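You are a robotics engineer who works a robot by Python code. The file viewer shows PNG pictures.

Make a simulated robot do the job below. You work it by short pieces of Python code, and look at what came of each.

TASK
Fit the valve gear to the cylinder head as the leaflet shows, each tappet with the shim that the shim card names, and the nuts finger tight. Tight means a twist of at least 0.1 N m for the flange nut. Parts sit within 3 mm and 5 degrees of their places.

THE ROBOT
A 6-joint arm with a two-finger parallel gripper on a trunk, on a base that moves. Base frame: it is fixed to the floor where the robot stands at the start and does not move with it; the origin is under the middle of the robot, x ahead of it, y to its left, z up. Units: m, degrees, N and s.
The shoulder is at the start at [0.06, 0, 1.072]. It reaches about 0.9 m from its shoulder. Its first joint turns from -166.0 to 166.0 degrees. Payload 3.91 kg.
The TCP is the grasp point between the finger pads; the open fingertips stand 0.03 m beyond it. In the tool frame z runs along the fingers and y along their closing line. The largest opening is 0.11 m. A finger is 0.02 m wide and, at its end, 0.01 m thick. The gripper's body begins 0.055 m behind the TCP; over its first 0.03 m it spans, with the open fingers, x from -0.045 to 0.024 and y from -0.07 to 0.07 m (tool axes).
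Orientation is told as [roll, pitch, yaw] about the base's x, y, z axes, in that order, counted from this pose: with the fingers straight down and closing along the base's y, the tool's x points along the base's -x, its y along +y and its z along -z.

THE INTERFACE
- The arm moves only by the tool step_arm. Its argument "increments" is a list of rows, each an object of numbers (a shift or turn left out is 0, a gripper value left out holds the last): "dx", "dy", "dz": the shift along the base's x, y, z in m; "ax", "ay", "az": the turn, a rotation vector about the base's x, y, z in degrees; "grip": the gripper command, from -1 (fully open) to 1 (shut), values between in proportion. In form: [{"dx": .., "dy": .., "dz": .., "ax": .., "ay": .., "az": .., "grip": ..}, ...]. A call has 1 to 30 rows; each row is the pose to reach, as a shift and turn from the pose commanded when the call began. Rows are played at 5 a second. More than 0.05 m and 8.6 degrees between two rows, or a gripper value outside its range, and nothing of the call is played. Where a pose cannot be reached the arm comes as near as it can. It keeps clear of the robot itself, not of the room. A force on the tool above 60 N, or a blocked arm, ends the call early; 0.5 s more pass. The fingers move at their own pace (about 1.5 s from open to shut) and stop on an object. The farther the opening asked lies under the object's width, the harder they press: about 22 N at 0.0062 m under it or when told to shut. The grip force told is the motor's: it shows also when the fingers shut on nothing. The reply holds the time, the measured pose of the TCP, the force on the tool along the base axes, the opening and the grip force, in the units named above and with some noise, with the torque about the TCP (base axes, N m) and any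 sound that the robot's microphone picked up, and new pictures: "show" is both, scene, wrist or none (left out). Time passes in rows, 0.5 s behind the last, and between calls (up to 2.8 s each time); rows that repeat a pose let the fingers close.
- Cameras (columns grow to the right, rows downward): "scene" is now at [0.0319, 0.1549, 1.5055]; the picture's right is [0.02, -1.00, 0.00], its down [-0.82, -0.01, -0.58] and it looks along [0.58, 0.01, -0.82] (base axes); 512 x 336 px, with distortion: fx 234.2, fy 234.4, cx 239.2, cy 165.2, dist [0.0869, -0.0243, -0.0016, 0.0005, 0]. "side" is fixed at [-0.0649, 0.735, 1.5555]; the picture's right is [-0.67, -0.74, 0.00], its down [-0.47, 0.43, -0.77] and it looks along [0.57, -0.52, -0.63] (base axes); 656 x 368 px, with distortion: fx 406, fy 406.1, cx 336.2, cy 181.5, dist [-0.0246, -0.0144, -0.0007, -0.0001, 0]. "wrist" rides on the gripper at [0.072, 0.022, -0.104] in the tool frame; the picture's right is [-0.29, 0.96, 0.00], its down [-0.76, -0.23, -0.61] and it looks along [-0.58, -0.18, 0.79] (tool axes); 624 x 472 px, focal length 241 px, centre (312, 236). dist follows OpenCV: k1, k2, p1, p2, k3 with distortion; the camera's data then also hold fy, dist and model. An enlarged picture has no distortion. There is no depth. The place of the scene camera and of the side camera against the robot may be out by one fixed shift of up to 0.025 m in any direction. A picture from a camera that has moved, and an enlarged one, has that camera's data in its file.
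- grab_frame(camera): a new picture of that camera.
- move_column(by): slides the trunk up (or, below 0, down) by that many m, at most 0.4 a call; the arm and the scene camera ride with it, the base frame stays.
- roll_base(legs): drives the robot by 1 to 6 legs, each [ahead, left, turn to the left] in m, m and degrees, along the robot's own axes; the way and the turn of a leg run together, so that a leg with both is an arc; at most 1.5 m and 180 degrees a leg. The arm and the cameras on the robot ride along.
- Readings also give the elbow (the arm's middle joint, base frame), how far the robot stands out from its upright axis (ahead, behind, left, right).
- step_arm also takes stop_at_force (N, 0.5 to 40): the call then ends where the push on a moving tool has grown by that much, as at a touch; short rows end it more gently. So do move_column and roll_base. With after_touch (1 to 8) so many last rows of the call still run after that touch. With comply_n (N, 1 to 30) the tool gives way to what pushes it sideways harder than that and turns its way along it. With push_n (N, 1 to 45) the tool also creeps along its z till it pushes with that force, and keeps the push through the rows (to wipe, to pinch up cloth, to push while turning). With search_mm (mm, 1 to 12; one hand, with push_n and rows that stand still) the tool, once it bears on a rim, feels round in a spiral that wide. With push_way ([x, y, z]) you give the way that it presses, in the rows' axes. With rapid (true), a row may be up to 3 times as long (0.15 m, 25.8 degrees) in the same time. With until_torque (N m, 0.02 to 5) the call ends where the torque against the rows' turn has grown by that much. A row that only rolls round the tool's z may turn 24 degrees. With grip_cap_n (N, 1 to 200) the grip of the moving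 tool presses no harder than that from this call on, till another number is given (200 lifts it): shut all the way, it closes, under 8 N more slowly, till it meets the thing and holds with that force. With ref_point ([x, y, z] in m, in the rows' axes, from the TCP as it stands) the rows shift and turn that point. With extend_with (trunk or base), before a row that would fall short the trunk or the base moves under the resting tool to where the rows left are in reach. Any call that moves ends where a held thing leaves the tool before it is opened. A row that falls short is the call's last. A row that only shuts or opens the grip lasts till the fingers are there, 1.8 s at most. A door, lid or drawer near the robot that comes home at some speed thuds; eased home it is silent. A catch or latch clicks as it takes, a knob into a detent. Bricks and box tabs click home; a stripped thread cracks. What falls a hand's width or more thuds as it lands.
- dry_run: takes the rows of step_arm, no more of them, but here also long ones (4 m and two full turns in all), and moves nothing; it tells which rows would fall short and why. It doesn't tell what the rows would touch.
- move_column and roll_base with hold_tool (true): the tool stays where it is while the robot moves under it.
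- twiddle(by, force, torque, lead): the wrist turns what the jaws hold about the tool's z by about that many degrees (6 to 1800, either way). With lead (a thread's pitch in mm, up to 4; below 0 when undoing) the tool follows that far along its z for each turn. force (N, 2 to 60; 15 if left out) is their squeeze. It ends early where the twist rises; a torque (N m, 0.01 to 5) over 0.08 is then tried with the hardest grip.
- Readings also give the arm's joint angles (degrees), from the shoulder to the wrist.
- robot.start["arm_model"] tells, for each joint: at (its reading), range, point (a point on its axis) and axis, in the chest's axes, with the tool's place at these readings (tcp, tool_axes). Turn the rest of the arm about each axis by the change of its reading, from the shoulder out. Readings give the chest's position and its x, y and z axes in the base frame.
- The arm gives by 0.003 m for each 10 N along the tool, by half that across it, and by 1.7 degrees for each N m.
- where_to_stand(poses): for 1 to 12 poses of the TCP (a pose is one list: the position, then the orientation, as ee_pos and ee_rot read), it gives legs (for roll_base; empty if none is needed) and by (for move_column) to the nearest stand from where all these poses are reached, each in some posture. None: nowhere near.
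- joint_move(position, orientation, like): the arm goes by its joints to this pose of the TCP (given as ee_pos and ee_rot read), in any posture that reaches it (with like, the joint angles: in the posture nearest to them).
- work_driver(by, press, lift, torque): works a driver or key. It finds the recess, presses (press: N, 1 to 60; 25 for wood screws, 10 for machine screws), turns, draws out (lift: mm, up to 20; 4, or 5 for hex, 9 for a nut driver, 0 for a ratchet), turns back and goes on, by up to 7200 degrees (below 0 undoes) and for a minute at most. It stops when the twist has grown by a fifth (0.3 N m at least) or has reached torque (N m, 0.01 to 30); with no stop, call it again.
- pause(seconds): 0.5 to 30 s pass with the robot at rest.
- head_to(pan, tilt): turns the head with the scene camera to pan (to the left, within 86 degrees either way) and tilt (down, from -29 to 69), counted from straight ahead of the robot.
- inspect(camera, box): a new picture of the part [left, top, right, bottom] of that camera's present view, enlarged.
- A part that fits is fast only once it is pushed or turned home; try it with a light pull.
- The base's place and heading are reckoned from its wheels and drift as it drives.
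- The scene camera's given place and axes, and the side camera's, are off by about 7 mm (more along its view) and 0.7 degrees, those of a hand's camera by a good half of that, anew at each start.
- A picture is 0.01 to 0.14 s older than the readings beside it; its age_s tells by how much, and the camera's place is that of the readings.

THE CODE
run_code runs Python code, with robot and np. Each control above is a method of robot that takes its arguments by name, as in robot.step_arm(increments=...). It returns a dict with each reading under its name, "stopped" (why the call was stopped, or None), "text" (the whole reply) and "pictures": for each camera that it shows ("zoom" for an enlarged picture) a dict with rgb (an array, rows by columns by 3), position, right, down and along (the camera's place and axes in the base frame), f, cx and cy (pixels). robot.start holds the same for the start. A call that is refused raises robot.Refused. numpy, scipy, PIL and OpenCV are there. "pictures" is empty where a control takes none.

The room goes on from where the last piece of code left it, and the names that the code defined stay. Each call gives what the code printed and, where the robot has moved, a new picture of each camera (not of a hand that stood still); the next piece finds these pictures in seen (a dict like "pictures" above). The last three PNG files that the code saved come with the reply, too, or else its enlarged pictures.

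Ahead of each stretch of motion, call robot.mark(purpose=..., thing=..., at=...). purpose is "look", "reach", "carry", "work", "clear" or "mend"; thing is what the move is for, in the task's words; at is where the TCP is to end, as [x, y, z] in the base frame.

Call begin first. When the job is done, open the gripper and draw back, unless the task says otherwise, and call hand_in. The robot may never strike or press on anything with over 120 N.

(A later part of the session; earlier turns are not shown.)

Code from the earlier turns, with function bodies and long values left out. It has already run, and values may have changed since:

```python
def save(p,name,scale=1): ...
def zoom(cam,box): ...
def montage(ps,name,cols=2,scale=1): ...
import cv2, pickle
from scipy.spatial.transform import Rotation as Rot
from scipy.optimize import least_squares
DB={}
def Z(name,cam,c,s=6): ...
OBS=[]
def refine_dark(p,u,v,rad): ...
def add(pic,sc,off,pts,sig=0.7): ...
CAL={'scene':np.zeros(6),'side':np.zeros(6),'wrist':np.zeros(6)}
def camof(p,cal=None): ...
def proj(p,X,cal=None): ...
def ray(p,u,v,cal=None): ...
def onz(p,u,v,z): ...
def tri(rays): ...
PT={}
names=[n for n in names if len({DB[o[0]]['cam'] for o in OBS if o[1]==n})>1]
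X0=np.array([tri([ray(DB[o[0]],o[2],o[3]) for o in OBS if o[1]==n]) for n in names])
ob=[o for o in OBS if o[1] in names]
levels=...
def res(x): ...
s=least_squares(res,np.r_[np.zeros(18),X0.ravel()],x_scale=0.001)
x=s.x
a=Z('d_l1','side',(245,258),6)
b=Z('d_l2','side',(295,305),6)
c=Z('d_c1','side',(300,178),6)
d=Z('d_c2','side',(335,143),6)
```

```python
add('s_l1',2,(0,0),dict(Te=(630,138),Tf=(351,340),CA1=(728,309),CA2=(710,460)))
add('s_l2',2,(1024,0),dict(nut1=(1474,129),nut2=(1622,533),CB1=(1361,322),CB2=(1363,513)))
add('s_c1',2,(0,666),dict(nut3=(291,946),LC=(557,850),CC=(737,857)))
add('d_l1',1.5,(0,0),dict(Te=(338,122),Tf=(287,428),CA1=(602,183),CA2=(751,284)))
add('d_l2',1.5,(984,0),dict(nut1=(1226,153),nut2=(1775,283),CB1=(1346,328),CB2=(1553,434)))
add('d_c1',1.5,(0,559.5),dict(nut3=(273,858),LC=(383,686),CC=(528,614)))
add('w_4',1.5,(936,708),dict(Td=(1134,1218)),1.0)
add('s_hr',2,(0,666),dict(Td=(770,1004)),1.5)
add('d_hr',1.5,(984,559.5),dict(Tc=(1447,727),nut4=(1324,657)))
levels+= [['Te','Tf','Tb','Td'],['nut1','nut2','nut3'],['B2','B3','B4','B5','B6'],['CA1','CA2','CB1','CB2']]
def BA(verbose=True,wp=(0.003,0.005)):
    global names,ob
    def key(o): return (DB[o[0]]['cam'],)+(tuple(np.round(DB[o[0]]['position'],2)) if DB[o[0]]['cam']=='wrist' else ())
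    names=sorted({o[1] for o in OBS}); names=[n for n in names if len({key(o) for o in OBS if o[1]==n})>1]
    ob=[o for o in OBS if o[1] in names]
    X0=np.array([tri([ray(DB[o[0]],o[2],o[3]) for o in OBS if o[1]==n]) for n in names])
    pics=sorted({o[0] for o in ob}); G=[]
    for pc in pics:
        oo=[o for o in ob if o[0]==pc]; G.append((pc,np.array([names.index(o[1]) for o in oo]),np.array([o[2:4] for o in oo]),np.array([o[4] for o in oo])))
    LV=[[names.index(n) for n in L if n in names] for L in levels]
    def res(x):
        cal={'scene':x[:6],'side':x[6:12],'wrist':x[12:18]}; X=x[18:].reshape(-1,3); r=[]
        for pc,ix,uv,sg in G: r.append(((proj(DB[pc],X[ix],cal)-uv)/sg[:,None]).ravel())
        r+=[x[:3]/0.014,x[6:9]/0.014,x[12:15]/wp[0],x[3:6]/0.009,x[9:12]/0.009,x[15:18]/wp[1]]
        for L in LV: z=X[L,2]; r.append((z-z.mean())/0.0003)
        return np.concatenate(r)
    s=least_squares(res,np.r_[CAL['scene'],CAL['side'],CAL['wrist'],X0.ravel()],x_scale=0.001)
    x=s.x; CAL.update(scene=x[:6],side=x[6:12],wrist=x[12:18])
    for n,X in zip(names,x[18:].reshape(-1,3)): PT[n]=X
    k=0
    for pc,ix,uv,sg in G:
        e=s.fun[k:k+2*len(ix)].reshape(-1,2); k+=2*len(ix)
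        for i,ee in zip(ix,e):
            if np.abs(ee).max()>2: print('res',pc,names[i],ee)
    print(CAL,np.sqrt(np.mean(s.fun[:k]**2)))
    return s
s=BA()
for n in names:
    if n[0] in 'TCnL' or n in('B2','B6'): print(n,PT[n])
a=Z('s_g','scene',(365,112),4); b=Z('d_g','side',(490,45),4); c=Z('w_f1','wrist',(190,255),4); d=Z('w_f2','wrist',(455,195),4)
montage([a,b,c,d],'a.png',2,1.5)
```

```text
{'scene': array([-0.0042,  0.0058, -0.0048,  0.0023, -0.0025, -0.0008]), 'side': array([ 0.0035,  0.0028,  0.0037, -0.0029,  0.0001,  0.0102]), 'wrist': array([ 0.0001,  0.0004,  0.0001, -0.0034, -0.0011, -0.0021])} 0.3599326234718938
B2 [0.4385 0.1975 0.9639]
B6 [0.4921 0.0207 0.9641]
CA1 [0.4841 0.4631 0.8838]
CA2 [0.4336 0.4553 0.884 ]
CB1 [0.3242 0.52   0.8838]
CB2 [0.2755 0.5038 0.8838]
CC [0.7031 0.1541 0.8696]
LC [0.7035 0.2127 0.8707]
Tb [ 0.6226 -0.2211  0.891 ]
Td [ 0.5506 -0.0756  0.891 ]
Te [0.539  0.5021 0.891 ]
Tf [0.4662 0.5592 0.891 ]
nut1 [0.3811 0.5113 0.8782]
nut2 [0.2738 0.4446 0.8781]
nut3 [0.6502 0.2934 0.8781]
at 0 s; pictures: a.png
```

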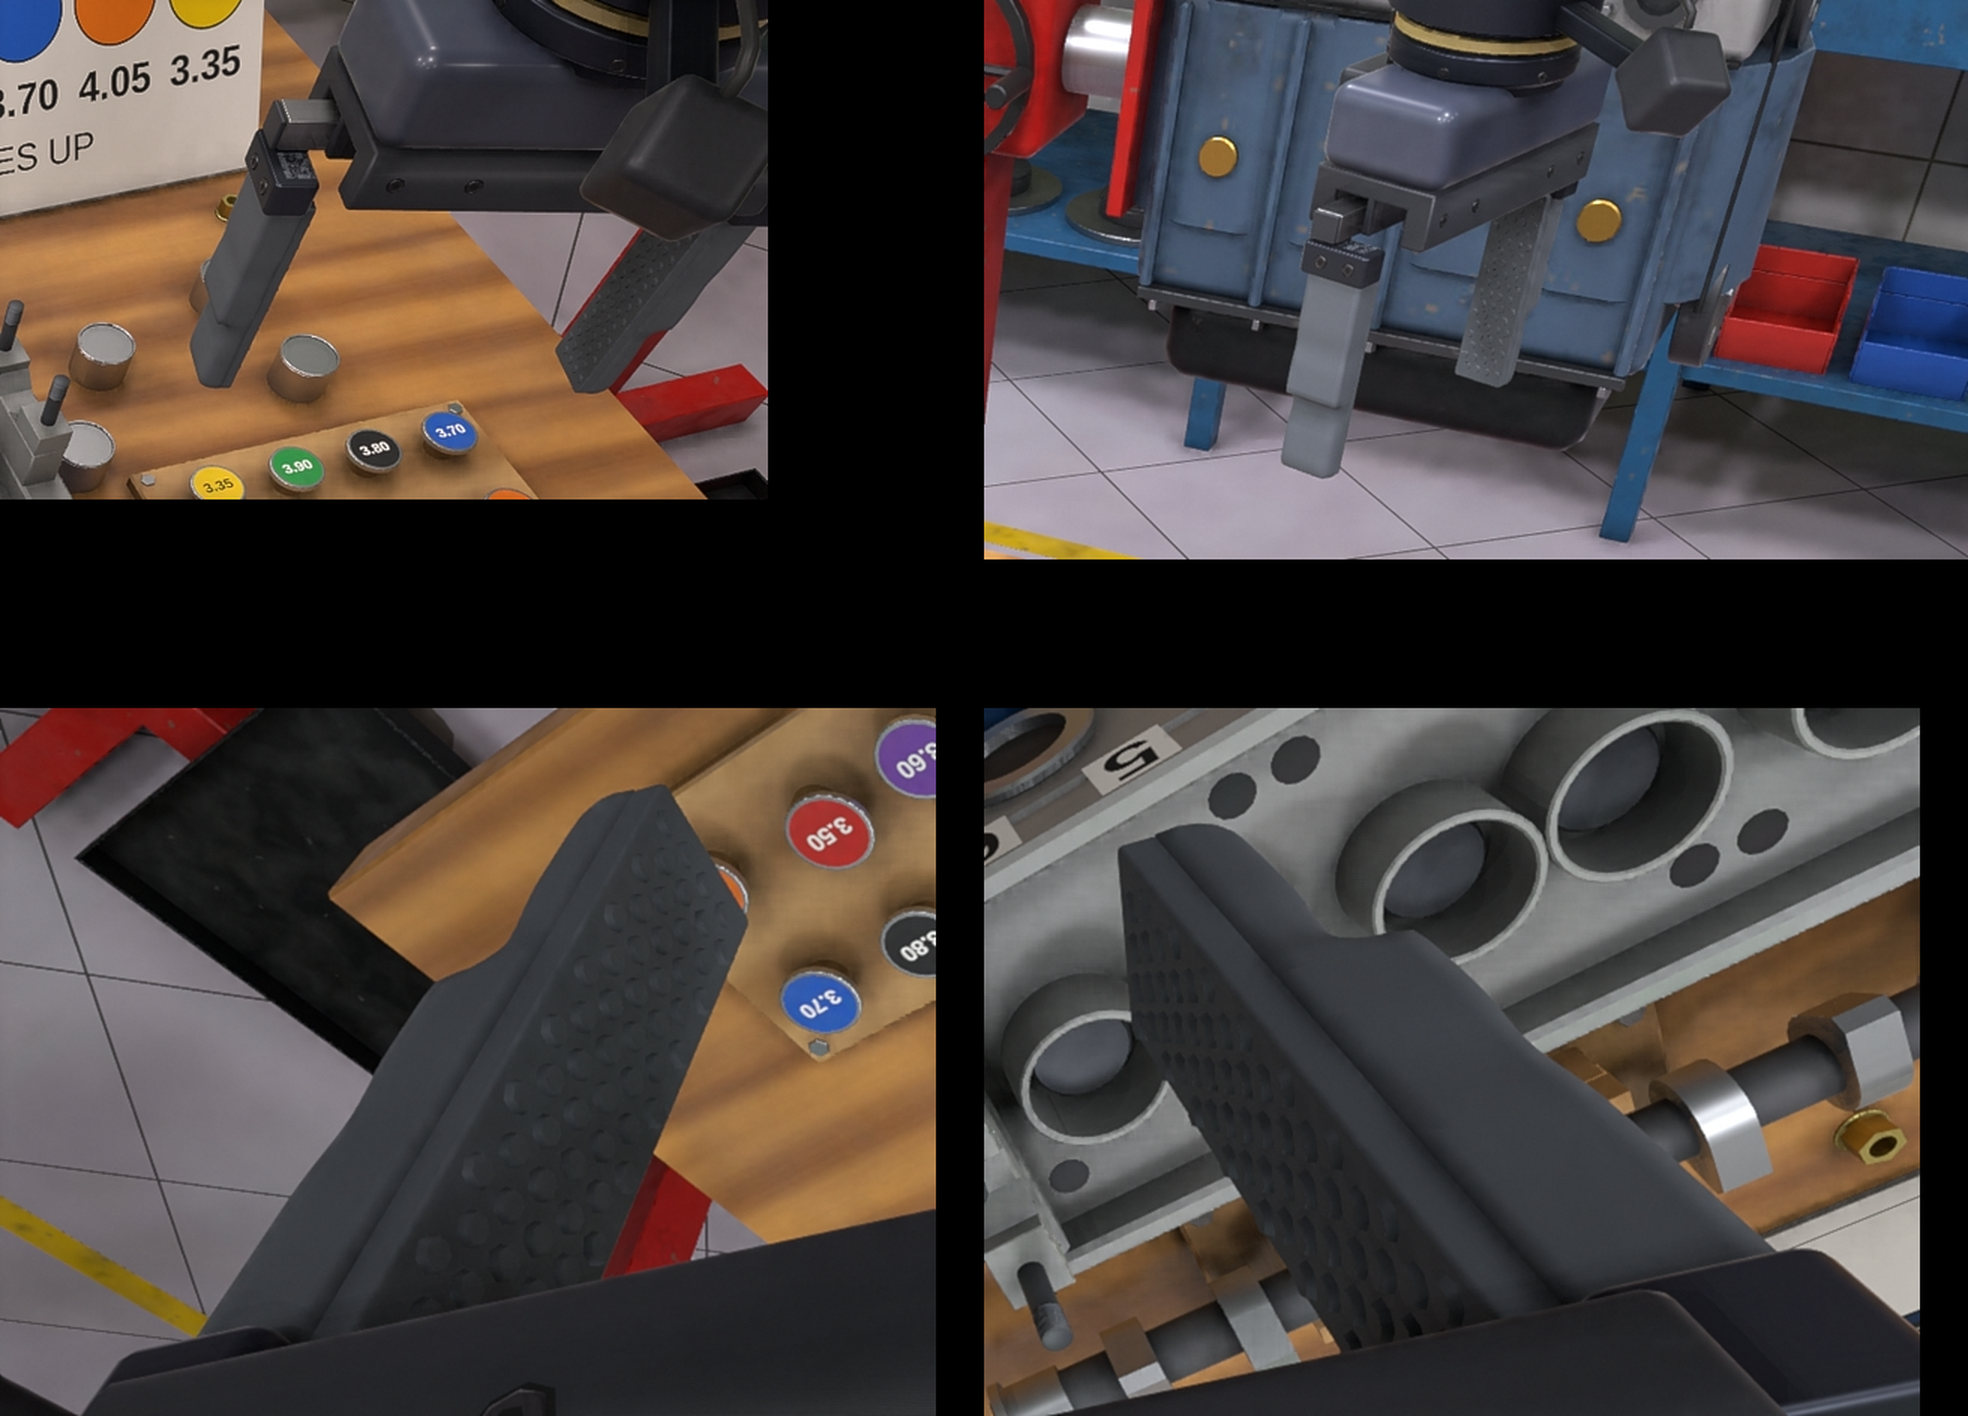

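```python
R0=np.diag([-1.,1,-1])
def Rof(rpy): return Rot.from_euler('xyz',rpy,degrees=True).as_matrix()@R0
def circ(c,r,n=(0,0,1),N=72):
    n=np.array(n,float);n/=np.linalg.norm(n); a=np.cross(n,[1,0,0] if abs(n[0])<.9 else [0,1,0]);a/=np.linalg.norm(a);b=np.cross(n,a)
    t=np.linspace(0,2*np.pi,N+1)[:,None]; return np.asarray(c)+r*(np.cos(t)*a+np.sin(t)*b)
def overlay(p,curves,sc=2,col=(0,255,0)):
    im=cv2.resize(np.ascontiguousarray(p['rgb']).astype(np.uint8),None,fx=sc,fy=sc,interpolation=cv2.INTER_CUBIC)
    for c in curves:
        uv=(proj(p,np.atleast_2d(c))+0.5)*sc-0.5
        if len(uv)==1: cv2.drawMarker(im,tuple(int(round(a)) for a in uv[0]),(255,0,0),cv2.MARKER_CROSS,10,1)
        else: cv2.polylines(im,[np.round(uv*16).astype(np.int32)],False,col,1,cv2.LINE_AA,4)
    return im
def fingers(pos,R,op):
    cs=[]
    for s in(1,-1):
        y0=s*op/2;y1=s*(op/2+0.01)
        for L in ([[-.01,y0,-.04],[-.01,y0,.03],[.01,y0,.03],[.01,y0,-.04]],[[-.01,y0,.03],[-.01,y1,.03],[.01,y1,.03],[.01,y0,.03]]):
            cs.append(np.array(L)@R.T+pos)
    return cs
P0=np.array(robot.start['ee_pos']); 
F=fingers(P0,Rof(robot.start['ee_rot']),0.11)
montage([overlay(DB[k],F,1.5) for k in ('s_g','d_g','w_f1','w_f2')],'a.png',2)
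from scipy.ndimage import map_coordinates, gaussian_filter
def edges(p,X,win=4,sign=0,sm=0.8,chan=None):
    # X: closed curve; returns image points of strongest edge along the outward normal
    rgb=np.asarray(p['rgb']).astype(float)
    uv=proj(p,X); t=np.gradient(uv,axis=0); n=np.stack([t[:,1],-t[:,0]],1); n/=np.linalg.norm(n,axis=1)[:,None]
    if np.mean(((uv-uv.mean(0))*n).sum(1))<0: n=-n
    s=np.arange(-win,win+.01,.25); S=uv[:,None]+n[:,None]*s[None,:,None]
    V=np.stack([map_coordinates(gaussian_filter(rgb[...,c],sm),[S[...,1],S[...,0]],order=1,mode='nearest') for c in range(3)],-1)
    G=np.gradient(V,axis=1)*4
    g=np.linalg.norm(G,axis=2) if sign==0 else sign*G.sum(2)/1.73
    if chan is not None: g=G@np.asarray(chan,float)
    i=g.argmax(1); k=np.arange(len(uv)); H,W=rgb.shape[:2]
    ok=(i>0)&(i<len(s)-1)&(uv[:,0]>win)&(uv[:,0]<W-win)&(uv[:,1]>win)&(uv[:,1]<H-win)
    return S[k,i],n,g[k,i],ok
def fitcirc(pics,c,r,n=(0,0,1),free='xyr',sign=0,wins=(5,3,2),gmin=4,chan=None,mask=None):
    x=np.r_[c,r,0,0]; idx=['xyzrab'.index(k) for k in free]; n=np.array(n,float)/np.linalg.norm(n)
    a=np.cross(n,[1,0,0] if abs(n[0])<.9 else [0,1,0]);a/=np.linalg.norm(a);b=np.cross(n,a)
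    cur=lambda x:circ(x[:3],x[3],n+a*x[4]*50+b*x[5]*50)
    for w in wins:
        E=[]
        for p in pics:
            p=DB[p] if isinstance(p,str) else p
            e,nn,g,ok=edges(p,cur(x),w,sign,chan=chan); ok&=g>gmin
            if mask is not None: ok&=mask(p,cur(x))
            E.append((p,e,nn,ok))
        def f(y):
            xx=x.copy();xx[idx]=y
            return np.concatenate([((proj(p,cur(xx))-e)*nn).sum(1)[ok] for p,e,nn,ok in E])
        s=least_squares(f,x[idx],loss='cauchy',f_scale=0.5,x_scale=0.001); x[idx]=s.x
    nn=n+a*x[4]*50+b*x[5]*50
    return x[:3],x[3],nn/np.linalg.norm(nn),(len(s.fun),round(float(np.median(np.abs(s.fun))),2))
PT['B1']=onz(DB['s_hl'],395/2,337/2,0.964)
for k,pics in dict(B1=['s_hl','w_2'],B2=['s_hl','w_2','d_hl'],B3=['s_hl','w_3','d_hm'],B4=['s_hr','w_3','d_hm'],B5=['s_hr','d_hm'],B6=['s_hr','w_4','d_hm']).items():
    print(k,fitcirc(pics,PT[k],0.0175,free='xyzr',sign=1),fitcirc(pics,PT[k],0.020,free='xyzr',sign=-1,wins=(3,2)))
```

```text
B1 (array([0.4269, 0.2363, 0.9645]), np.float64(0.01747689479591871), array([0., 0., 1.]), (146, 0.25)) (array([0.4268, 0.2363, 0.9644]), np.float64(0.019805944606447468), array([0., 0., 1.]), (123, 0.4))
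B2 (array([0.4385, 0.1978, 0.9645]), np.float64(0.017491444022239226), array([0., 0., 1.]), (214, 0.25)) (array([0.4384, 0.1978, 0.9645]), np.float64(0.019898300252694536), array([0., 0., 1.]), (211, 0.34))
B3 (array([0.4535, 0.148 , 0.9644]), np.float64(0.017498501445155797), array([0., 0., 1.]), (219, 0.25)) (array([0.4534, 0.148 , 0.9644]), np.float64(0.01985874691360338), array([0., 0., 1.]), (213, 0.31))
B4 (array([0.465 , 0.1095, 0.9644]), np.float64(0.0174920542710104), array([0., 0., 1.]), (207, 0.26)) (array([0.465 , 0.1095, 0.9645]), np.float64(0.019864177723949786), array([0., 0., 1.]), (204, 0.3))
B5 (array([0.4798, 0.0598, 0.9646]), np.float64(0.017535276503962326), array([0., 0., 1.]), (146, 0.25)) (array([0.4798, 0.0598, 0.9645]), np.float64(0.0198475160445215), array([0., 0., 1.]), (145, 0.22))
B6 (array([0.4916, 0.0212, 0.9643]), np.float64(0.017537065791299565), array([0., 0., 1.]), (204, 0.25)) (array([0.4915, 0.0212, 0.9645]), np.float64(0.019837956882577685), array([0., 0., 1.]), (197, 0.28))
at 0 s; pictures: a.png
```

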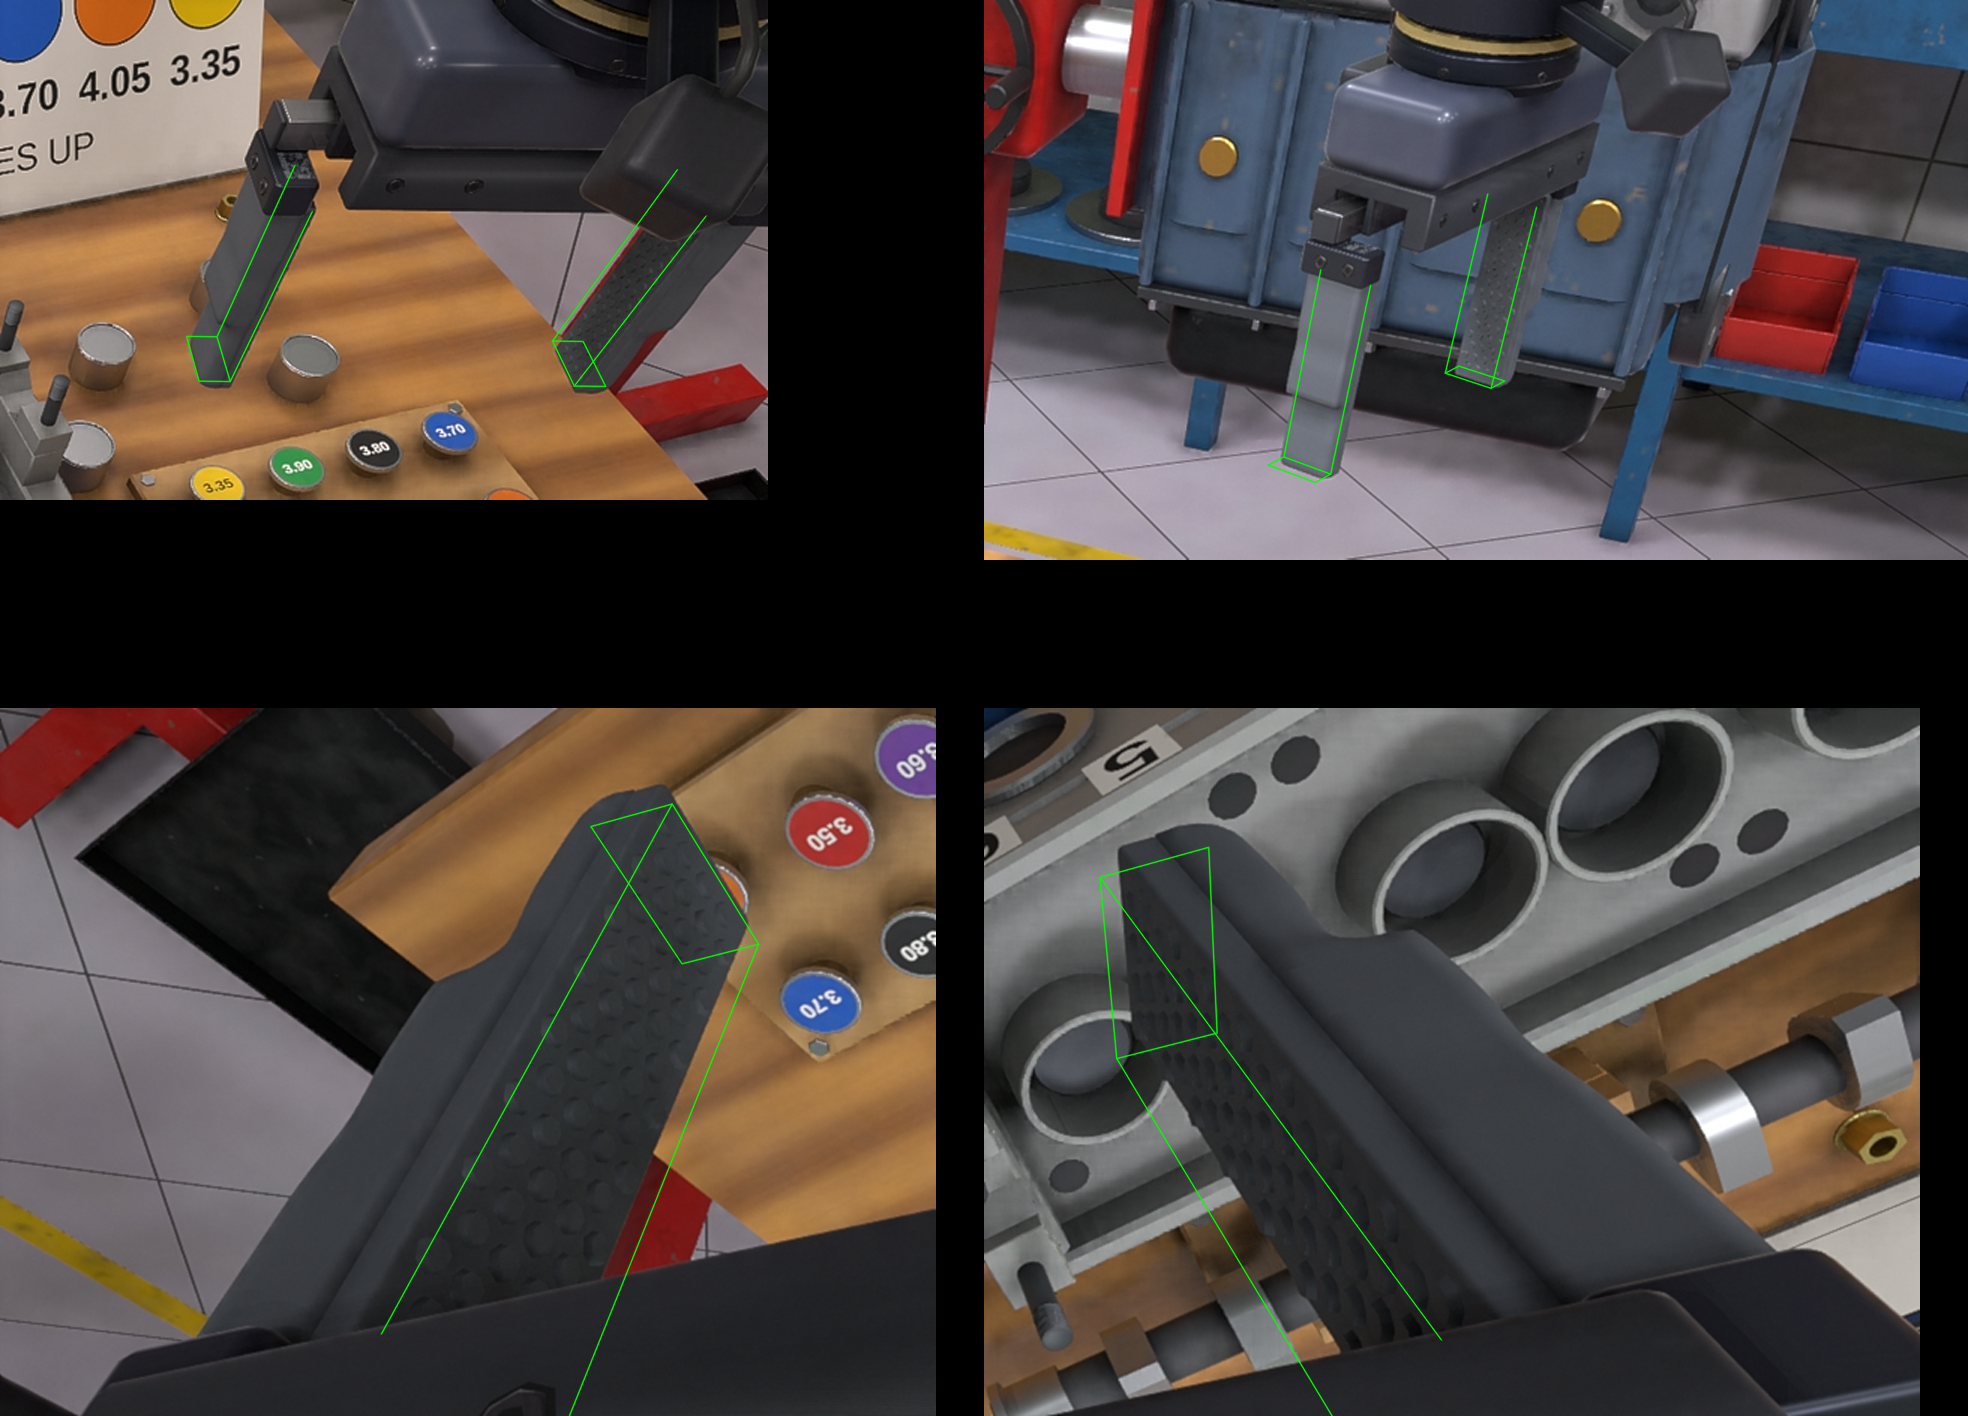

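```python
for k,pics in dict(B1=['s_hl','w_2'],B2=['s_hl','w_2','d_hl'],B3=['s_hl','w_3','d_hm'],B4=['s_hr','w_3','d_hm'],B5=['s_hr','d_hm'],B6=['s_hr','w_4','d_hm']).items():
    PT[k]=fitcirc(pics,PT[k],0.0175,free='xyzr',sign=1)[0]
for k in ('yellow','green','purple','red'):
    ch={'yellow':(0,0,1),'green':(1,0,.5),'purple':(0,1,0),'red':(0,.7,.7)}[k]
    print(k,fitcirc(['s_w','d_w','w_w'],PT[k],0.0135,free='xyzr',chan=ch))
w=Z('w_t','wrist',(320,240),6); d=Z('d_t','side',(240,260),6)
def onplane(p,u,v,c,n):
    C,d=ray(p,u,v); return C+d*((np.asarray(c)-C)@n)/(d@n)
def pz(pic,sc,off,u,v,z): return onz(DB[pic],(u-off[0]+.5)/sc-.5,(v-off[1]+.5)/sc-.5,z)
def pr(pic,sc,off,u,v): return ray(DB[pic],(u-off[0]+.5)/sc-.5,(v-off[1]+.5)/sc-.5)
PT['Ta']=pz('s_hr',2,(0,666),811,803,0.891); PT['Tc']=pz('d_hr',1.5,(984,559.5),1447,727,0.891); PT['nut4']=pz('d_hr',1.5,(984,559.5),1324,657,0.8781)
print(PT['Ta'],PT['Tc'],PT['nut4'])
Wc=tri([pr('s_w',2,(0,0),542,310),pr('w_w',2,(0,0),564,465)]); print(Wc)
ims=[]
cs=[circ(PT['Te'],0.017),circ(PT['Te']-[0,0,0.028],0.017),circ(PT['Tf'],0.0155)]
ims.append(overlay(DB['d_l1'],cs,1.5))
cs=[circ(PT['Tb'],0.017),circ(PT['Tb']-[0,0,0.028],0.017),circ(PT['Ta'],0.017),circ(PT['yellow'],0.015)]
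ims.append(overlay(DB['w_t'],cs,1.5))
n0=np.array([-.287*-1,-.958,0])*np.sin(np.radians(55))+np.array([0,0,1])*np.cos(np.radians(55))
cs=[circ(Wc,0.015,n0),circ(Wc-n0*0.004,0.015,n0),circ(PT['purple'],0.015),circ(PT['purple']-[0,0,.004],0.015)]
ims.append(overlay(DB['d_w'],cs,1.5));ims.append(overlay(DB['w_w'],cs,1.5))
montage(ims,'a.png',2)
```

```text
yellow (array([ 0.5217, -0.145 ,  0.8906]), np.float64(0.013304337474838068), array([0., 0., 1.]), (205, 0.49))
green (array([ 0.5358, -0.1921,  0.8913]), np.float64(0.013411052006061382), array([0., 0., 1.]), (207, 0.23))
purple (array([ 0.4793, -0.2091,  0.8911]), np.float64(0.013436064235181748), array([0., 0., 1.]), (217, 0.24))
red (array([ 0.4968, -0.25  ,  0.8912]), np.float64(0.013374301814868593), array([0., 0., 1.]), (218, 0.25))
[ 0.6306 -0.1016  0.891 ] [ 0.6915 -0.1882  0.891 ] [ 0.7754 -0.2126  0.8781]
[ 0.4685 -0.1744  0.8873]
at 0 s; pictures: a.png
```

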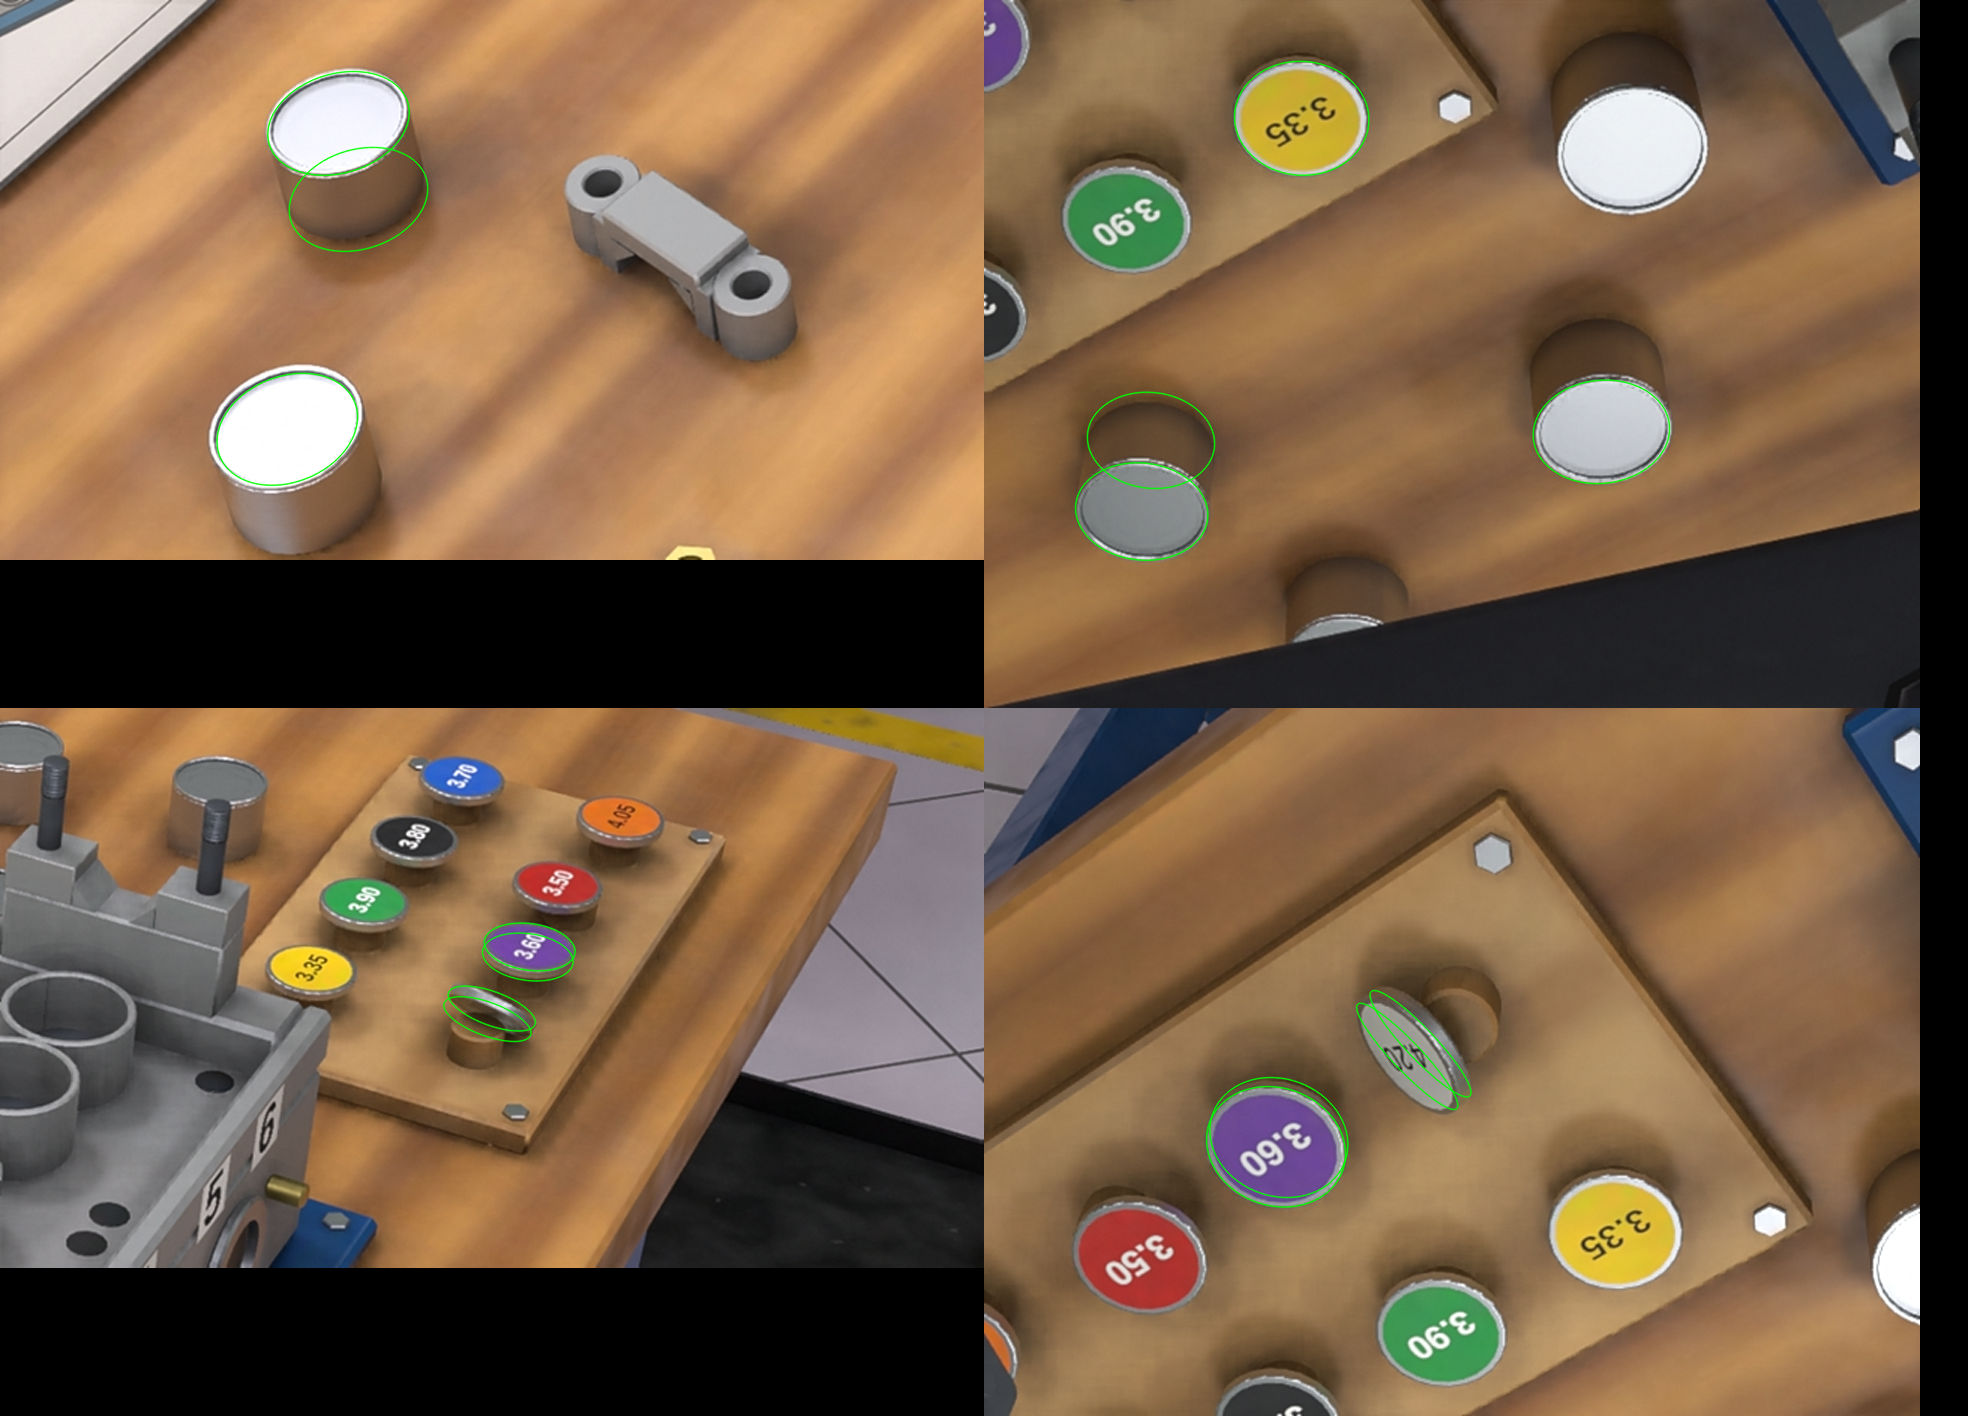

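```python
S0=dict(robot.start['pictures']['scene'],cam='scene'); D0=dict(robot.start['pictures']['side'],cam='side')
def rayd(p,u,v):
    K=np.array([[p['f'],0,p['cx']],[0,p['fy'],p['cy']],[0,0,1]])
    x,y=cv2.undistortPoints(np.array([[[u,v]]],float),K,p['dist'])[0,0]
    C,R=camof(p); d=R@np.array([x,y,1]); return C,d/np.linalg.norm(d)
def onzd(p,u,v,z):
    C,d=rayd(p,u,v); return C+d*(z-C[2])/d[2]
print('edge',onzd(S0,82,263,.867),onzd(S0,250,214,.867),onzd(S0,433,166,.867))
print('card top',tri([rayd(S0,233,27),rayd(D0,254,54)]),tri([rayd(S0,348,11),rayd(D0,333,15)]))
print('card bottom right',onzd(D0,367,93,.868))
print('leaflet top',tri([rayd(S0,79,43),rayd(D0,88,141)]),tri([rayd(S0,215,28),rayd(D0,235,64)]), onzd(S0,118,138,.868))
for k in ('Ta','Tb','Tc','Td','Te','Tf','nut1','nut2','nut3','nut4','CB1','orange'):
    t=PT[k].copy(); t[2]=0.9
    r=robot.dry_run(increments=[dict(dx=t[0]-P0[0],dy=t[1]-P0[1],dz=t[2]-P0[2],az=-73)])
    print(k,r['text'][:300])
poses=[[PT[k][0],PT[k][1],0.9,0,0,-73] for k in ('Tc','Te','Tf','nut2','nut3','nut4','orange')]+[[PT['SLN'][0],PT['SLN'][1],1.1,0,0,-73],[PT['nut4'][0],PT['nut4'][1],1.0,0,0,-73]]
print(robot.where_to_stand(poses=[[float(a) for a in p] for p in poses])['text'])
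a=zoom('scene',[190,230,350,335]); b=zoom('side',[400,170,656,368]); montage([a,b],'a.png',2,1.3)
a['cam']='scene';b['cam']='side';DB['s_p']=a;DB['d_p']=b
```

```text
edge [0.1717 0.5567 0.867 ] [0.3065 0.1336 0.867 ] [ 0.4873 -0.4502  0.867 ]
card top [0.8346 0.1947 1.1356] [ 0.9645 -0.2024  1.122 ]
card bottom right [ 0.8365 -0.2466  0.868 ]
leaflet top [0.731  0.6471 1.1247] [0.837  0.2533 1.1279] [0.5904 0.6029 0.868 ]
Ta every row is in reach
Tb every row is in reach
Tc every row is in reach
Td every row is in reach
Te every row is in reach
Tf every row is in reach
nut1 every row is in reach
nut2 every row is in reach
nut3 every row is in reach
nut4 would fall short: row 1 (row 1: joint 3 at its end (1 is at the shoulder); short by 0.059 m and 8.0 degrees; no clear posture reaches the last pose from here; it does with the base 0.2 m ahead and 0.0 to the left; it does with the tool turned by [-14.0, -26.0, 0.0] degrees about the base axes; with 
CB1 every row is in reach
orange every row is in reach
legs: [[0.225, 0.075, 0.0]]
by: -0.2
at 0 s; pictures: scene, wrist, side, a.png
```

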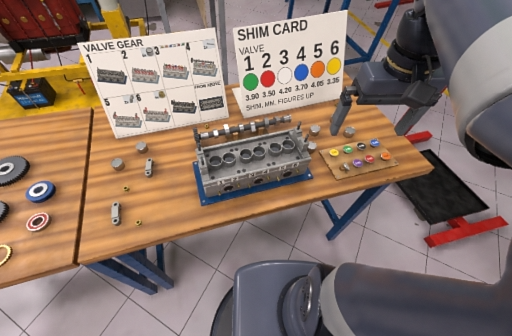

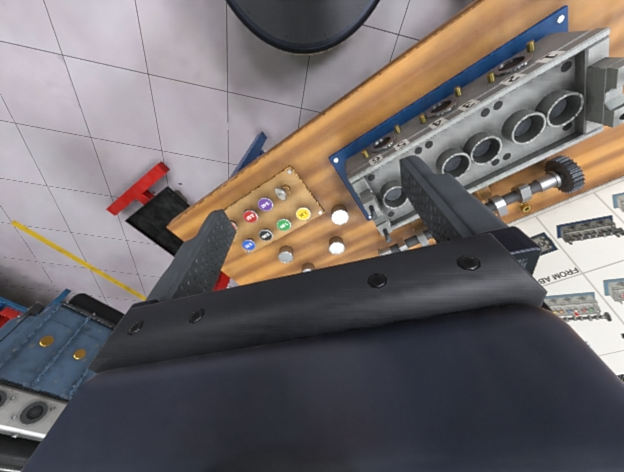

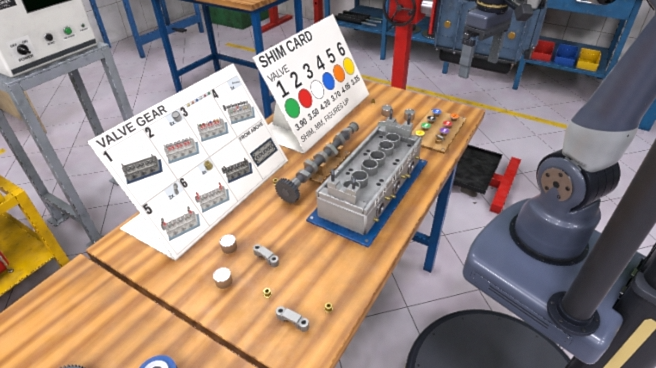

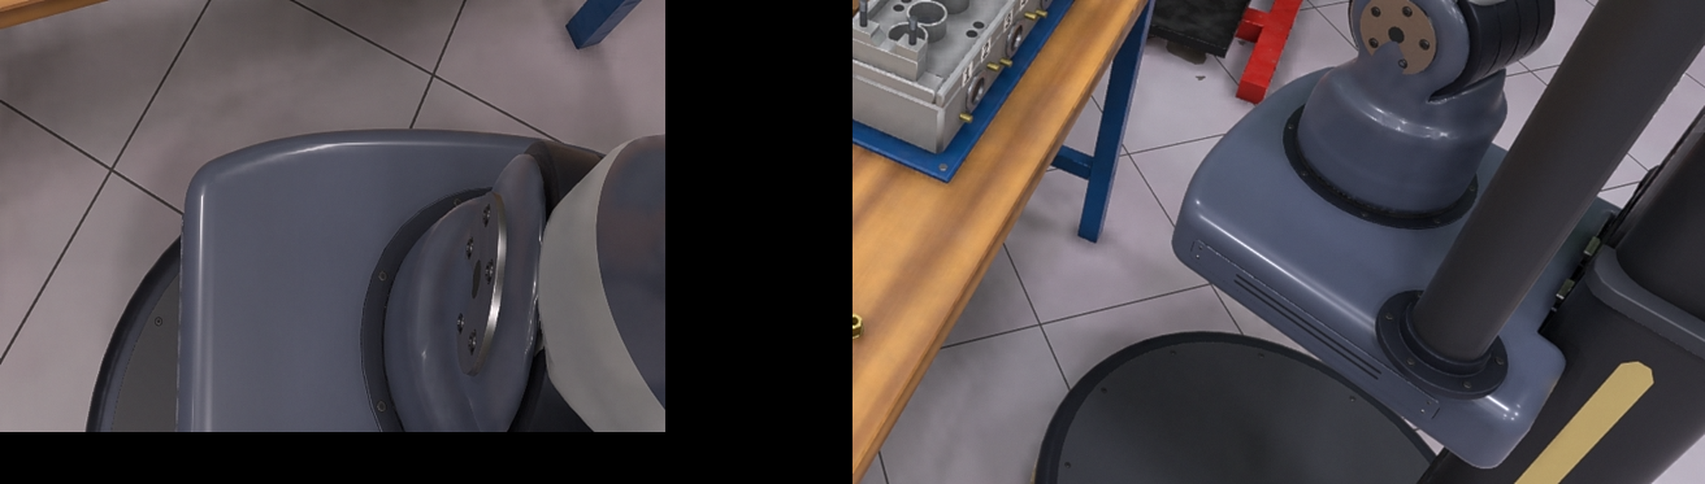

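```python
print('corner',tri([pr('s_p',1.3,(0,0),197,182),pr('d_p',1.3,(852.8,0),1186,212)]))
print('front mid at z .905',pz('s_p',1.3,(0,0),420,130,0.90),pz('s_p',1.3,(0,0),300,140,0.90),pz('s_p',1.3,(0,0),188,190,0.90))
print('legs',onzd(S0,153,293,0),onzd(S0,169,287,0),onzd(S0,329,238,0),onzd(S0,100,263,0.5))
for k,z in (('nut4',.9),('nut4',1.0),('Te',1.02),('Tf',1.02),('SLN',1.1),('nut2',.9),('Tc',1.05)):
    t=PT[k].copy()-[0.085,-0.01,0]; t[2]=z
    r=robot.dry_run(increments=[dict(dx=t[0]-P0[0],dy=t[1]-P0[1],dz=t[2]-P0[2],az=-73)])
    print(k,r['text'][:200])
```

```text
corner [0.1476 0.1678 0.8949]
front mid at z .905 [0.1753 0.0379 0.9   ] [0.1684 0.1082 0.9   ] [0.1403 0.1724 0.9   ]
legs [0.2156 0.6447 0.    ] [0.2448 0.5625 0.    ] [ 0.5396 -0.4012  0.    ] [0.256  0.7161 0.5   ]
nut4 every row is in reach
nut4 every row is in reach
Te every row is in reach
Tf every row is in reach
SLN every row is in reach
nut2 every row is in reach
Tc every row is in reach
at 0 s; pictures: scene, wrist, side
```

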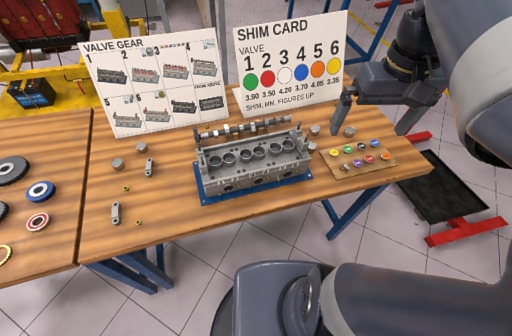

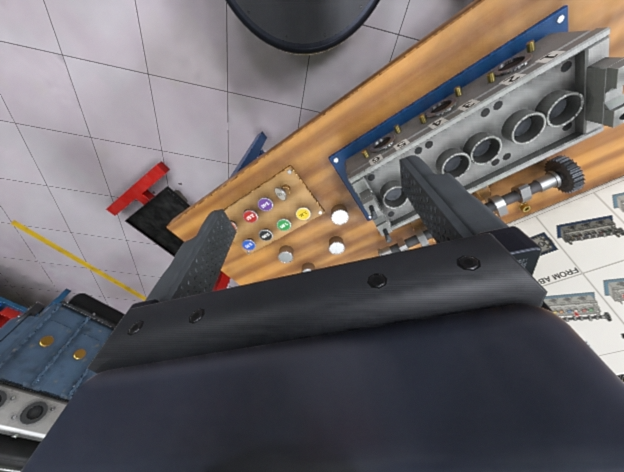

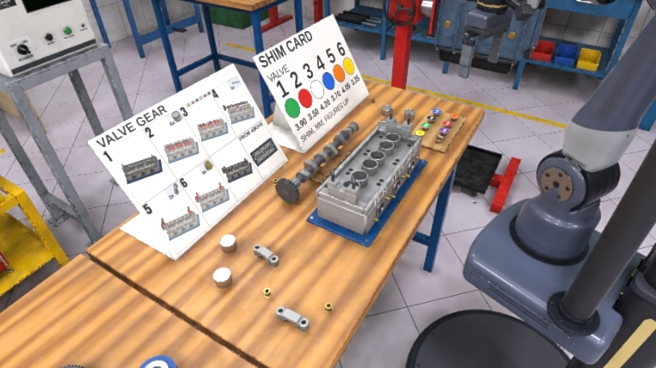

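```python
for p in DB.values(): p['epoch']=0
robot.mark(purpose='reach',thing='tappet',at=[0.44,-0.08,1.199])
r=robot.roll_base(legs=[[0.09,-0.005,0]]); print(r['text']); LAST=r
```

```text
time_s: 1.4
ee_pos: [0.4378, -0.0796, 1.2]
ee_rot: [0.0, 0.0, 0.0]
ft_force: [0.3, 0.0, -0.1]
moment: [0.01, 0.0, 0.02]
opening: 0.11
grasp_force: 0.2
joint angles: [14.6, -1.2, 0.0, 91.4, 0.0, 89.8, -14.6]
elbow: [0.1113, 0.0078, 1.4363]
trunk travel left (down, up): [-0.512, 0.078]
robot x, y, heading: [0.0887, -0.004, 0.3]
stands out: [0.396, 0.296, 0.296, 0.296]
chest position: [0.0894, -0.0026, 1.0728]
chest axes: [[1.0, 0.0, -0.0002], [0.0, 1.0, -0.0003], [0.0002, 0.0003, 1.0]]
head pan, tilt: [1.0, 54.6]
at 1 s; pictures: scene, wrist, side
```

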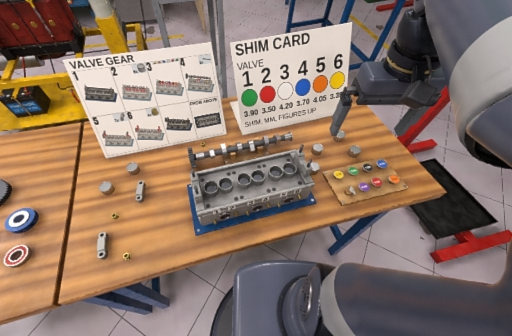

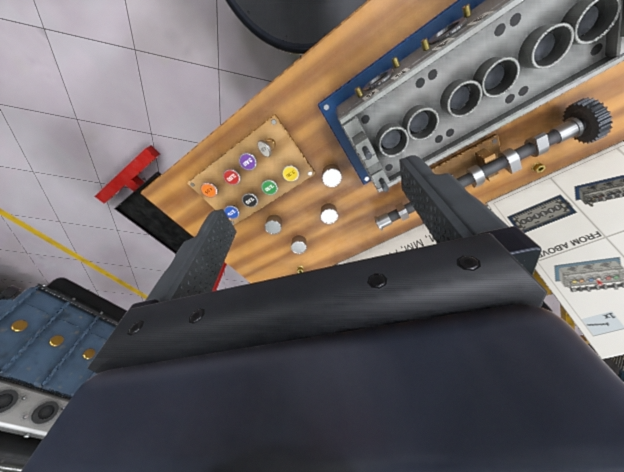

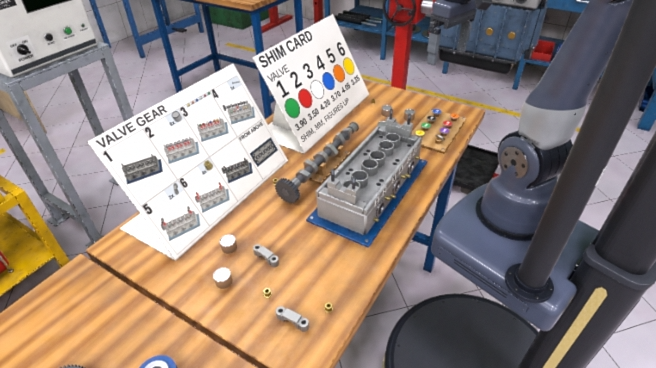

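```python
FEAT={}
for k in ['F%d'%i for i in range(1,7)]+['N%d'%i for i in range(1,7)]: FEAT[k]=dict(r=0.0055,chan=(.58,.58,.58))
for k in ['B%d'%i for i in range(1,7)]: FEAT[k]=dict(r=0.0175,chan=(.58,.58,.58))
for k,ch in dict(yellow=(-.5,-.5,1),green=(1,-.5,.3),purple=(-.2,1,-.6),red=(-.6,.7,.7),blue=(1,.2,-.7),orange=(-.7,0,1)).items(): FEAT[k]=dict(r=0.0134,chan=ch)
print(fitcirc(['s_hl','w_2','d_hl'],PT['N2'],0.0055,free='xyzr',chan=(.58,.58,.58)))
def fit2d(p,c,r,chan,w0=6,n=(0,0,1),gmin=3,minfrac=0.55):
    X=circ(c,r,n,48); uv=proj(p,X); H,W=p['rgb'].shape[:2]
    cu=proj(p,c)
    if not(0<cu[0]<W and 0<cu[1]<H): return None
    C,R=camof(p)
    if (np.asarray(c)-C)@R[:,2]<0.03: return None
    ax=R[:,:2]; x=np.zeros(3)
    cur=lambda x:circ(c+ax@x[:2],r+x[2],n,48)
    for w in (w0,max(w0/2,2.5),2):
        e,nn,g,ok=edges(p,cur(x),w,chan=chan); ok&=g>gmin
        if ok.sum()<15: return None
        f=lambda y:np.r_[((proj(p,cur(y))-e)*nn).sum(1)[ok],y[2]/0.0002]
        s=least_squares(f,x,loss='cauchy',f_scale=0.6,x_scale=0.001); x=s.x
    good=(np.abs(s.fun[:-1])<0.8).sum()/49
    if good<minfrac: return None
    return proj(p,c+ax@x[:2]),good,x
def autoobs(name,feats=None,w0=6,sig=0.4,minfrac=0.65):
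    p=DB[name]; out={}
    for k in (feats or FEAT):
        if k not in PT: continue
        q=fit2d(p,PT[k],FEAT[k]['r'],FEAT[k]['chan'],w0,minfrac=minfrac)
        if q is not None:
            OBS[:]=[o for o in OBS if not(o[0]==name and o[1]==k)]
            OBS.append([name,k,q[0][0],q[0][1],sig]); out[k]=np.round(q[2][:2]*1000,1).tolist()
    return out
for nm in list(DB): 
    o=autoobs(nm,w0=4)
    if o: print(nm,list(o))
s=BA()
def cover(tag,cam,pts,s=5,margin=12):
    g=robot.grab_frame(camera=cam)['pictures'][cam]; g=dict(g,cam=cam); H,W=g['rgb'].shape[:2]
    C,R=camof(g); pts=np.array([q for q in pts if (q-C)@R[:,2]>0.03]); uv=proj(g,pts); uv=uv[(uv[:,0]>0)&(uv[:,0]<W)&(uv[:,1]>0)&(uv[:,1]<H)]
    out=[];w,h=W/s/2-margin,H/s/2-margin
    while len(uv):
        best=None
        for a in uv:
            for b in uv:
                c=np.array([a[0]+w-.01,b[1]+h-.01]); m=(np.abs(uv-c)<=[w,h]).all(1)
                if best is None or m.sum()>best.sum(): best=m
        c=(uv[best].min(0)+uv[best].max(0))/2; nm=f'{tag}_{len(out)}'; Z(nm,cam,c,s); out.append(nm); uv=uv[~best]
    return out
for cam,tag,s_,mg in (('wrist','w1',4,22),('scene','s1',5,8)):
    for nm in cover(tag,cam,[PT[k] for k in FEAT],s_,mg): print(nm,DB[nm]['position'],autoobs(nm,w0=8))
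```

```text
(array([0.4043, 0.1686, 0.9417]), np.float64(0.005793415995041956), array([0., 0., 1.]), (219, 0.25))
s_w ['yellow', 'green', 'purple', 'red', 'blue', 'orange']
d_w ['N4', 'N5', 'N6', 'B6', 'yellow', 'green', 'purple', 'red', 'blue', 'orange']
w_w ['yellow', 'green', 'purple', 'red']
s_hl ['F1', 'F2', 'F3', 'F4', 'F5', 'N1', 'N2', 'N3', 'B1', 'B2', 'B3', 'B4']
s_hl2 ['N1', 'N2', 'N3']
s_hr ['F4', 'F5', 'F6', 'N4', 'N5', 'N6', 'B4', 'B5', 'B6']
s_r ['yellow', 'green', 'purple', 'red', 'blue', 'orange']
d_hl ['F2', 'F3', 'N2', 'N3', 'N4', 'N5', 'B2', 'B3']
d_hm ['F2', 'F3', 'F4', 'F5', 'F6', 'N2', 'N3', 'N4', 'N5', 'N6', 'B2', 'B3', 'B4', 'B5', 'B6', 'yellow']
d_hr ['F6', 'N6', 'B5', 'B6', 'yellow', 'green', 'blue']
w_1 ['N1']
w_2 ['F1', 'F2', 'F3', 'N2', 'N3', 'B1', 'B2']
w_3 ['F2', 'F3', 'N4', 'N5', 'B3', 'B4']
w_4 ['F6', 'N6', 'B6']
s_c1 ['F1', 'F2', 'F3', 'F4', 'F5', 'B3', 'B4']
s_c2 ['F2', 'F3', 'F4', 'F5', 'F6', 'B5', 'B6']
d_c1 ['F2', 'F3']
d_c2 ['F3', 'F4', 'F5', 'F6', 'B3', 'B4', 'B5']
s_g ['yellow', 'green', 'blue']
w_f1 ['red', 'blue']
w_f2 ['F2', 'F3', 'F6', 'N4', 'N5', 'B3', 'B4', 'B6']
w_t ['yellow', 'green']
d_p ['F2', 'N2', 'N3', 'B1', 'B2']
res d_p B1 [0.6052 2.1843]
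{'scene': array([-0.0046,  0.0051, -0.005 ,  0.0015, -0.0016, -0.0012]), 'side': array([ 0.0036,  0.0039,  0.0042, -0.0019,  0.0001,  0.0102]), 'wrist': array([ 0.0001,  0.0005,  0.0001, -0.0037, -0.0017, -0.0026])} 0.35677185654083104
w1_0 [ 0.3655 -0.0557  1.3037] {'F2': [0.4, 1.3], 'F3': [0.4, 1.3], 'F4': [0.5, 1.4], 'F5': [0.6, 1.4], 'N4': [0.4, 1.4], 'N5': [0.4, 1.4], 'B3': [0.4, 1.3], 'B4': [0.9, 1.2], 'B5': [0.7, 1.3]}
w1_1 [ 0.3655 -0.0557  1.3037] {'yellow': [0.3, 1.7], 'green': [0.2, 1.6], 'purple': [0.2, 1.8], 'red': [0.2, 1.8], 'blue': [0.5, 2.0], 'orange': [0.1, 2.0]}
w1_2 [ 0.3655 -0.0557  1.3037] {'F1': [0.2, 1.2], 'F2': [0.4, 1.3], 'F3': [0.4, 1.3], 'N2': [0.3, 1.3], 'N3': [0.3, 1.3], 'B1': [0.2, 1.4], 'B2': [0.3, 1.3], 'B3': [0.4, 1.3]}
w1_3 [ 0.3655 -0.0557  1.3037] {'F4': [0.5, 1.4], 'F5': [0.6, 1.4], 'F6': [0.5, 1.5], 'N6': [0.4, 1.6], 'B5': [0.6, 1.3], 'B6': [0.8, 1.5]}
s1_0 [0.1211 0.1505 1.5055] {'F1': [-0.4, -1.3], 'F2': [-0.5, -1.3], 'F3': [-0.5, -1.3], 'F4': [-0.7, -1.2], 'F5': [-0.7, -1.2], 'F6': [-0.7, -1.2], 'N1': [-0.5, -1.4], 'N2': [-0.6, -1.3], 'N3': [-0.6, -1.3], 'N4': [-0.7, -1.3], 'N5': [-0.8, -1.3], 'B1': [-0.7, -1.3], 'B2': [-0.6, -1.2], 'B3': [-0.7, -1.3], 'B4': [-0.7, -1.3], 'B5': [-0.8, -1.2], 'B6': [-0.8, -1.3]}
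s1_1 [0.1211 0.1505 1.5055] {'N6': [-0.9, -1.2], 'yellow': [-0.9, -1.2], 'green': [-1.0, -1.1], 'purple': [-1.1, -1.2], 'red': [-1.2, -1.1], 'blue': [-1.2, -1.3]}
s1_2 [0.1211 0.1505 1.5055] {'F4': [-0.7, -1.2], 'F5': [-0.8, -1.2], 'F6': [-0.8, -1.2], 'N3': [-0.6, -1.3], 'N4': [-0.7, -1.2], 'N5': [-0.8, -1.2], 'N6': [-0.9, -1.2], 'B3': [-0.7, -1.2], 'B4': [-0.7, -1.3], 'B5': [-0.8, -1.2], 'B6': [-0.9, -1.2], 'yellow': [-1.0, -1.1]}
s1_3 [0.1211 0.1505 1.5055] {'green': [-1.1, -1.1], 'purple': [-1.2, -1.1], 'red': [-1.2, -1.1], 'blue': [-1.1, -1.3], 'orange': [-1.2, -1.1]}
at 1 s; pictures: 091_zoom.png, 092_zoom.png, 093_zoom.png
```

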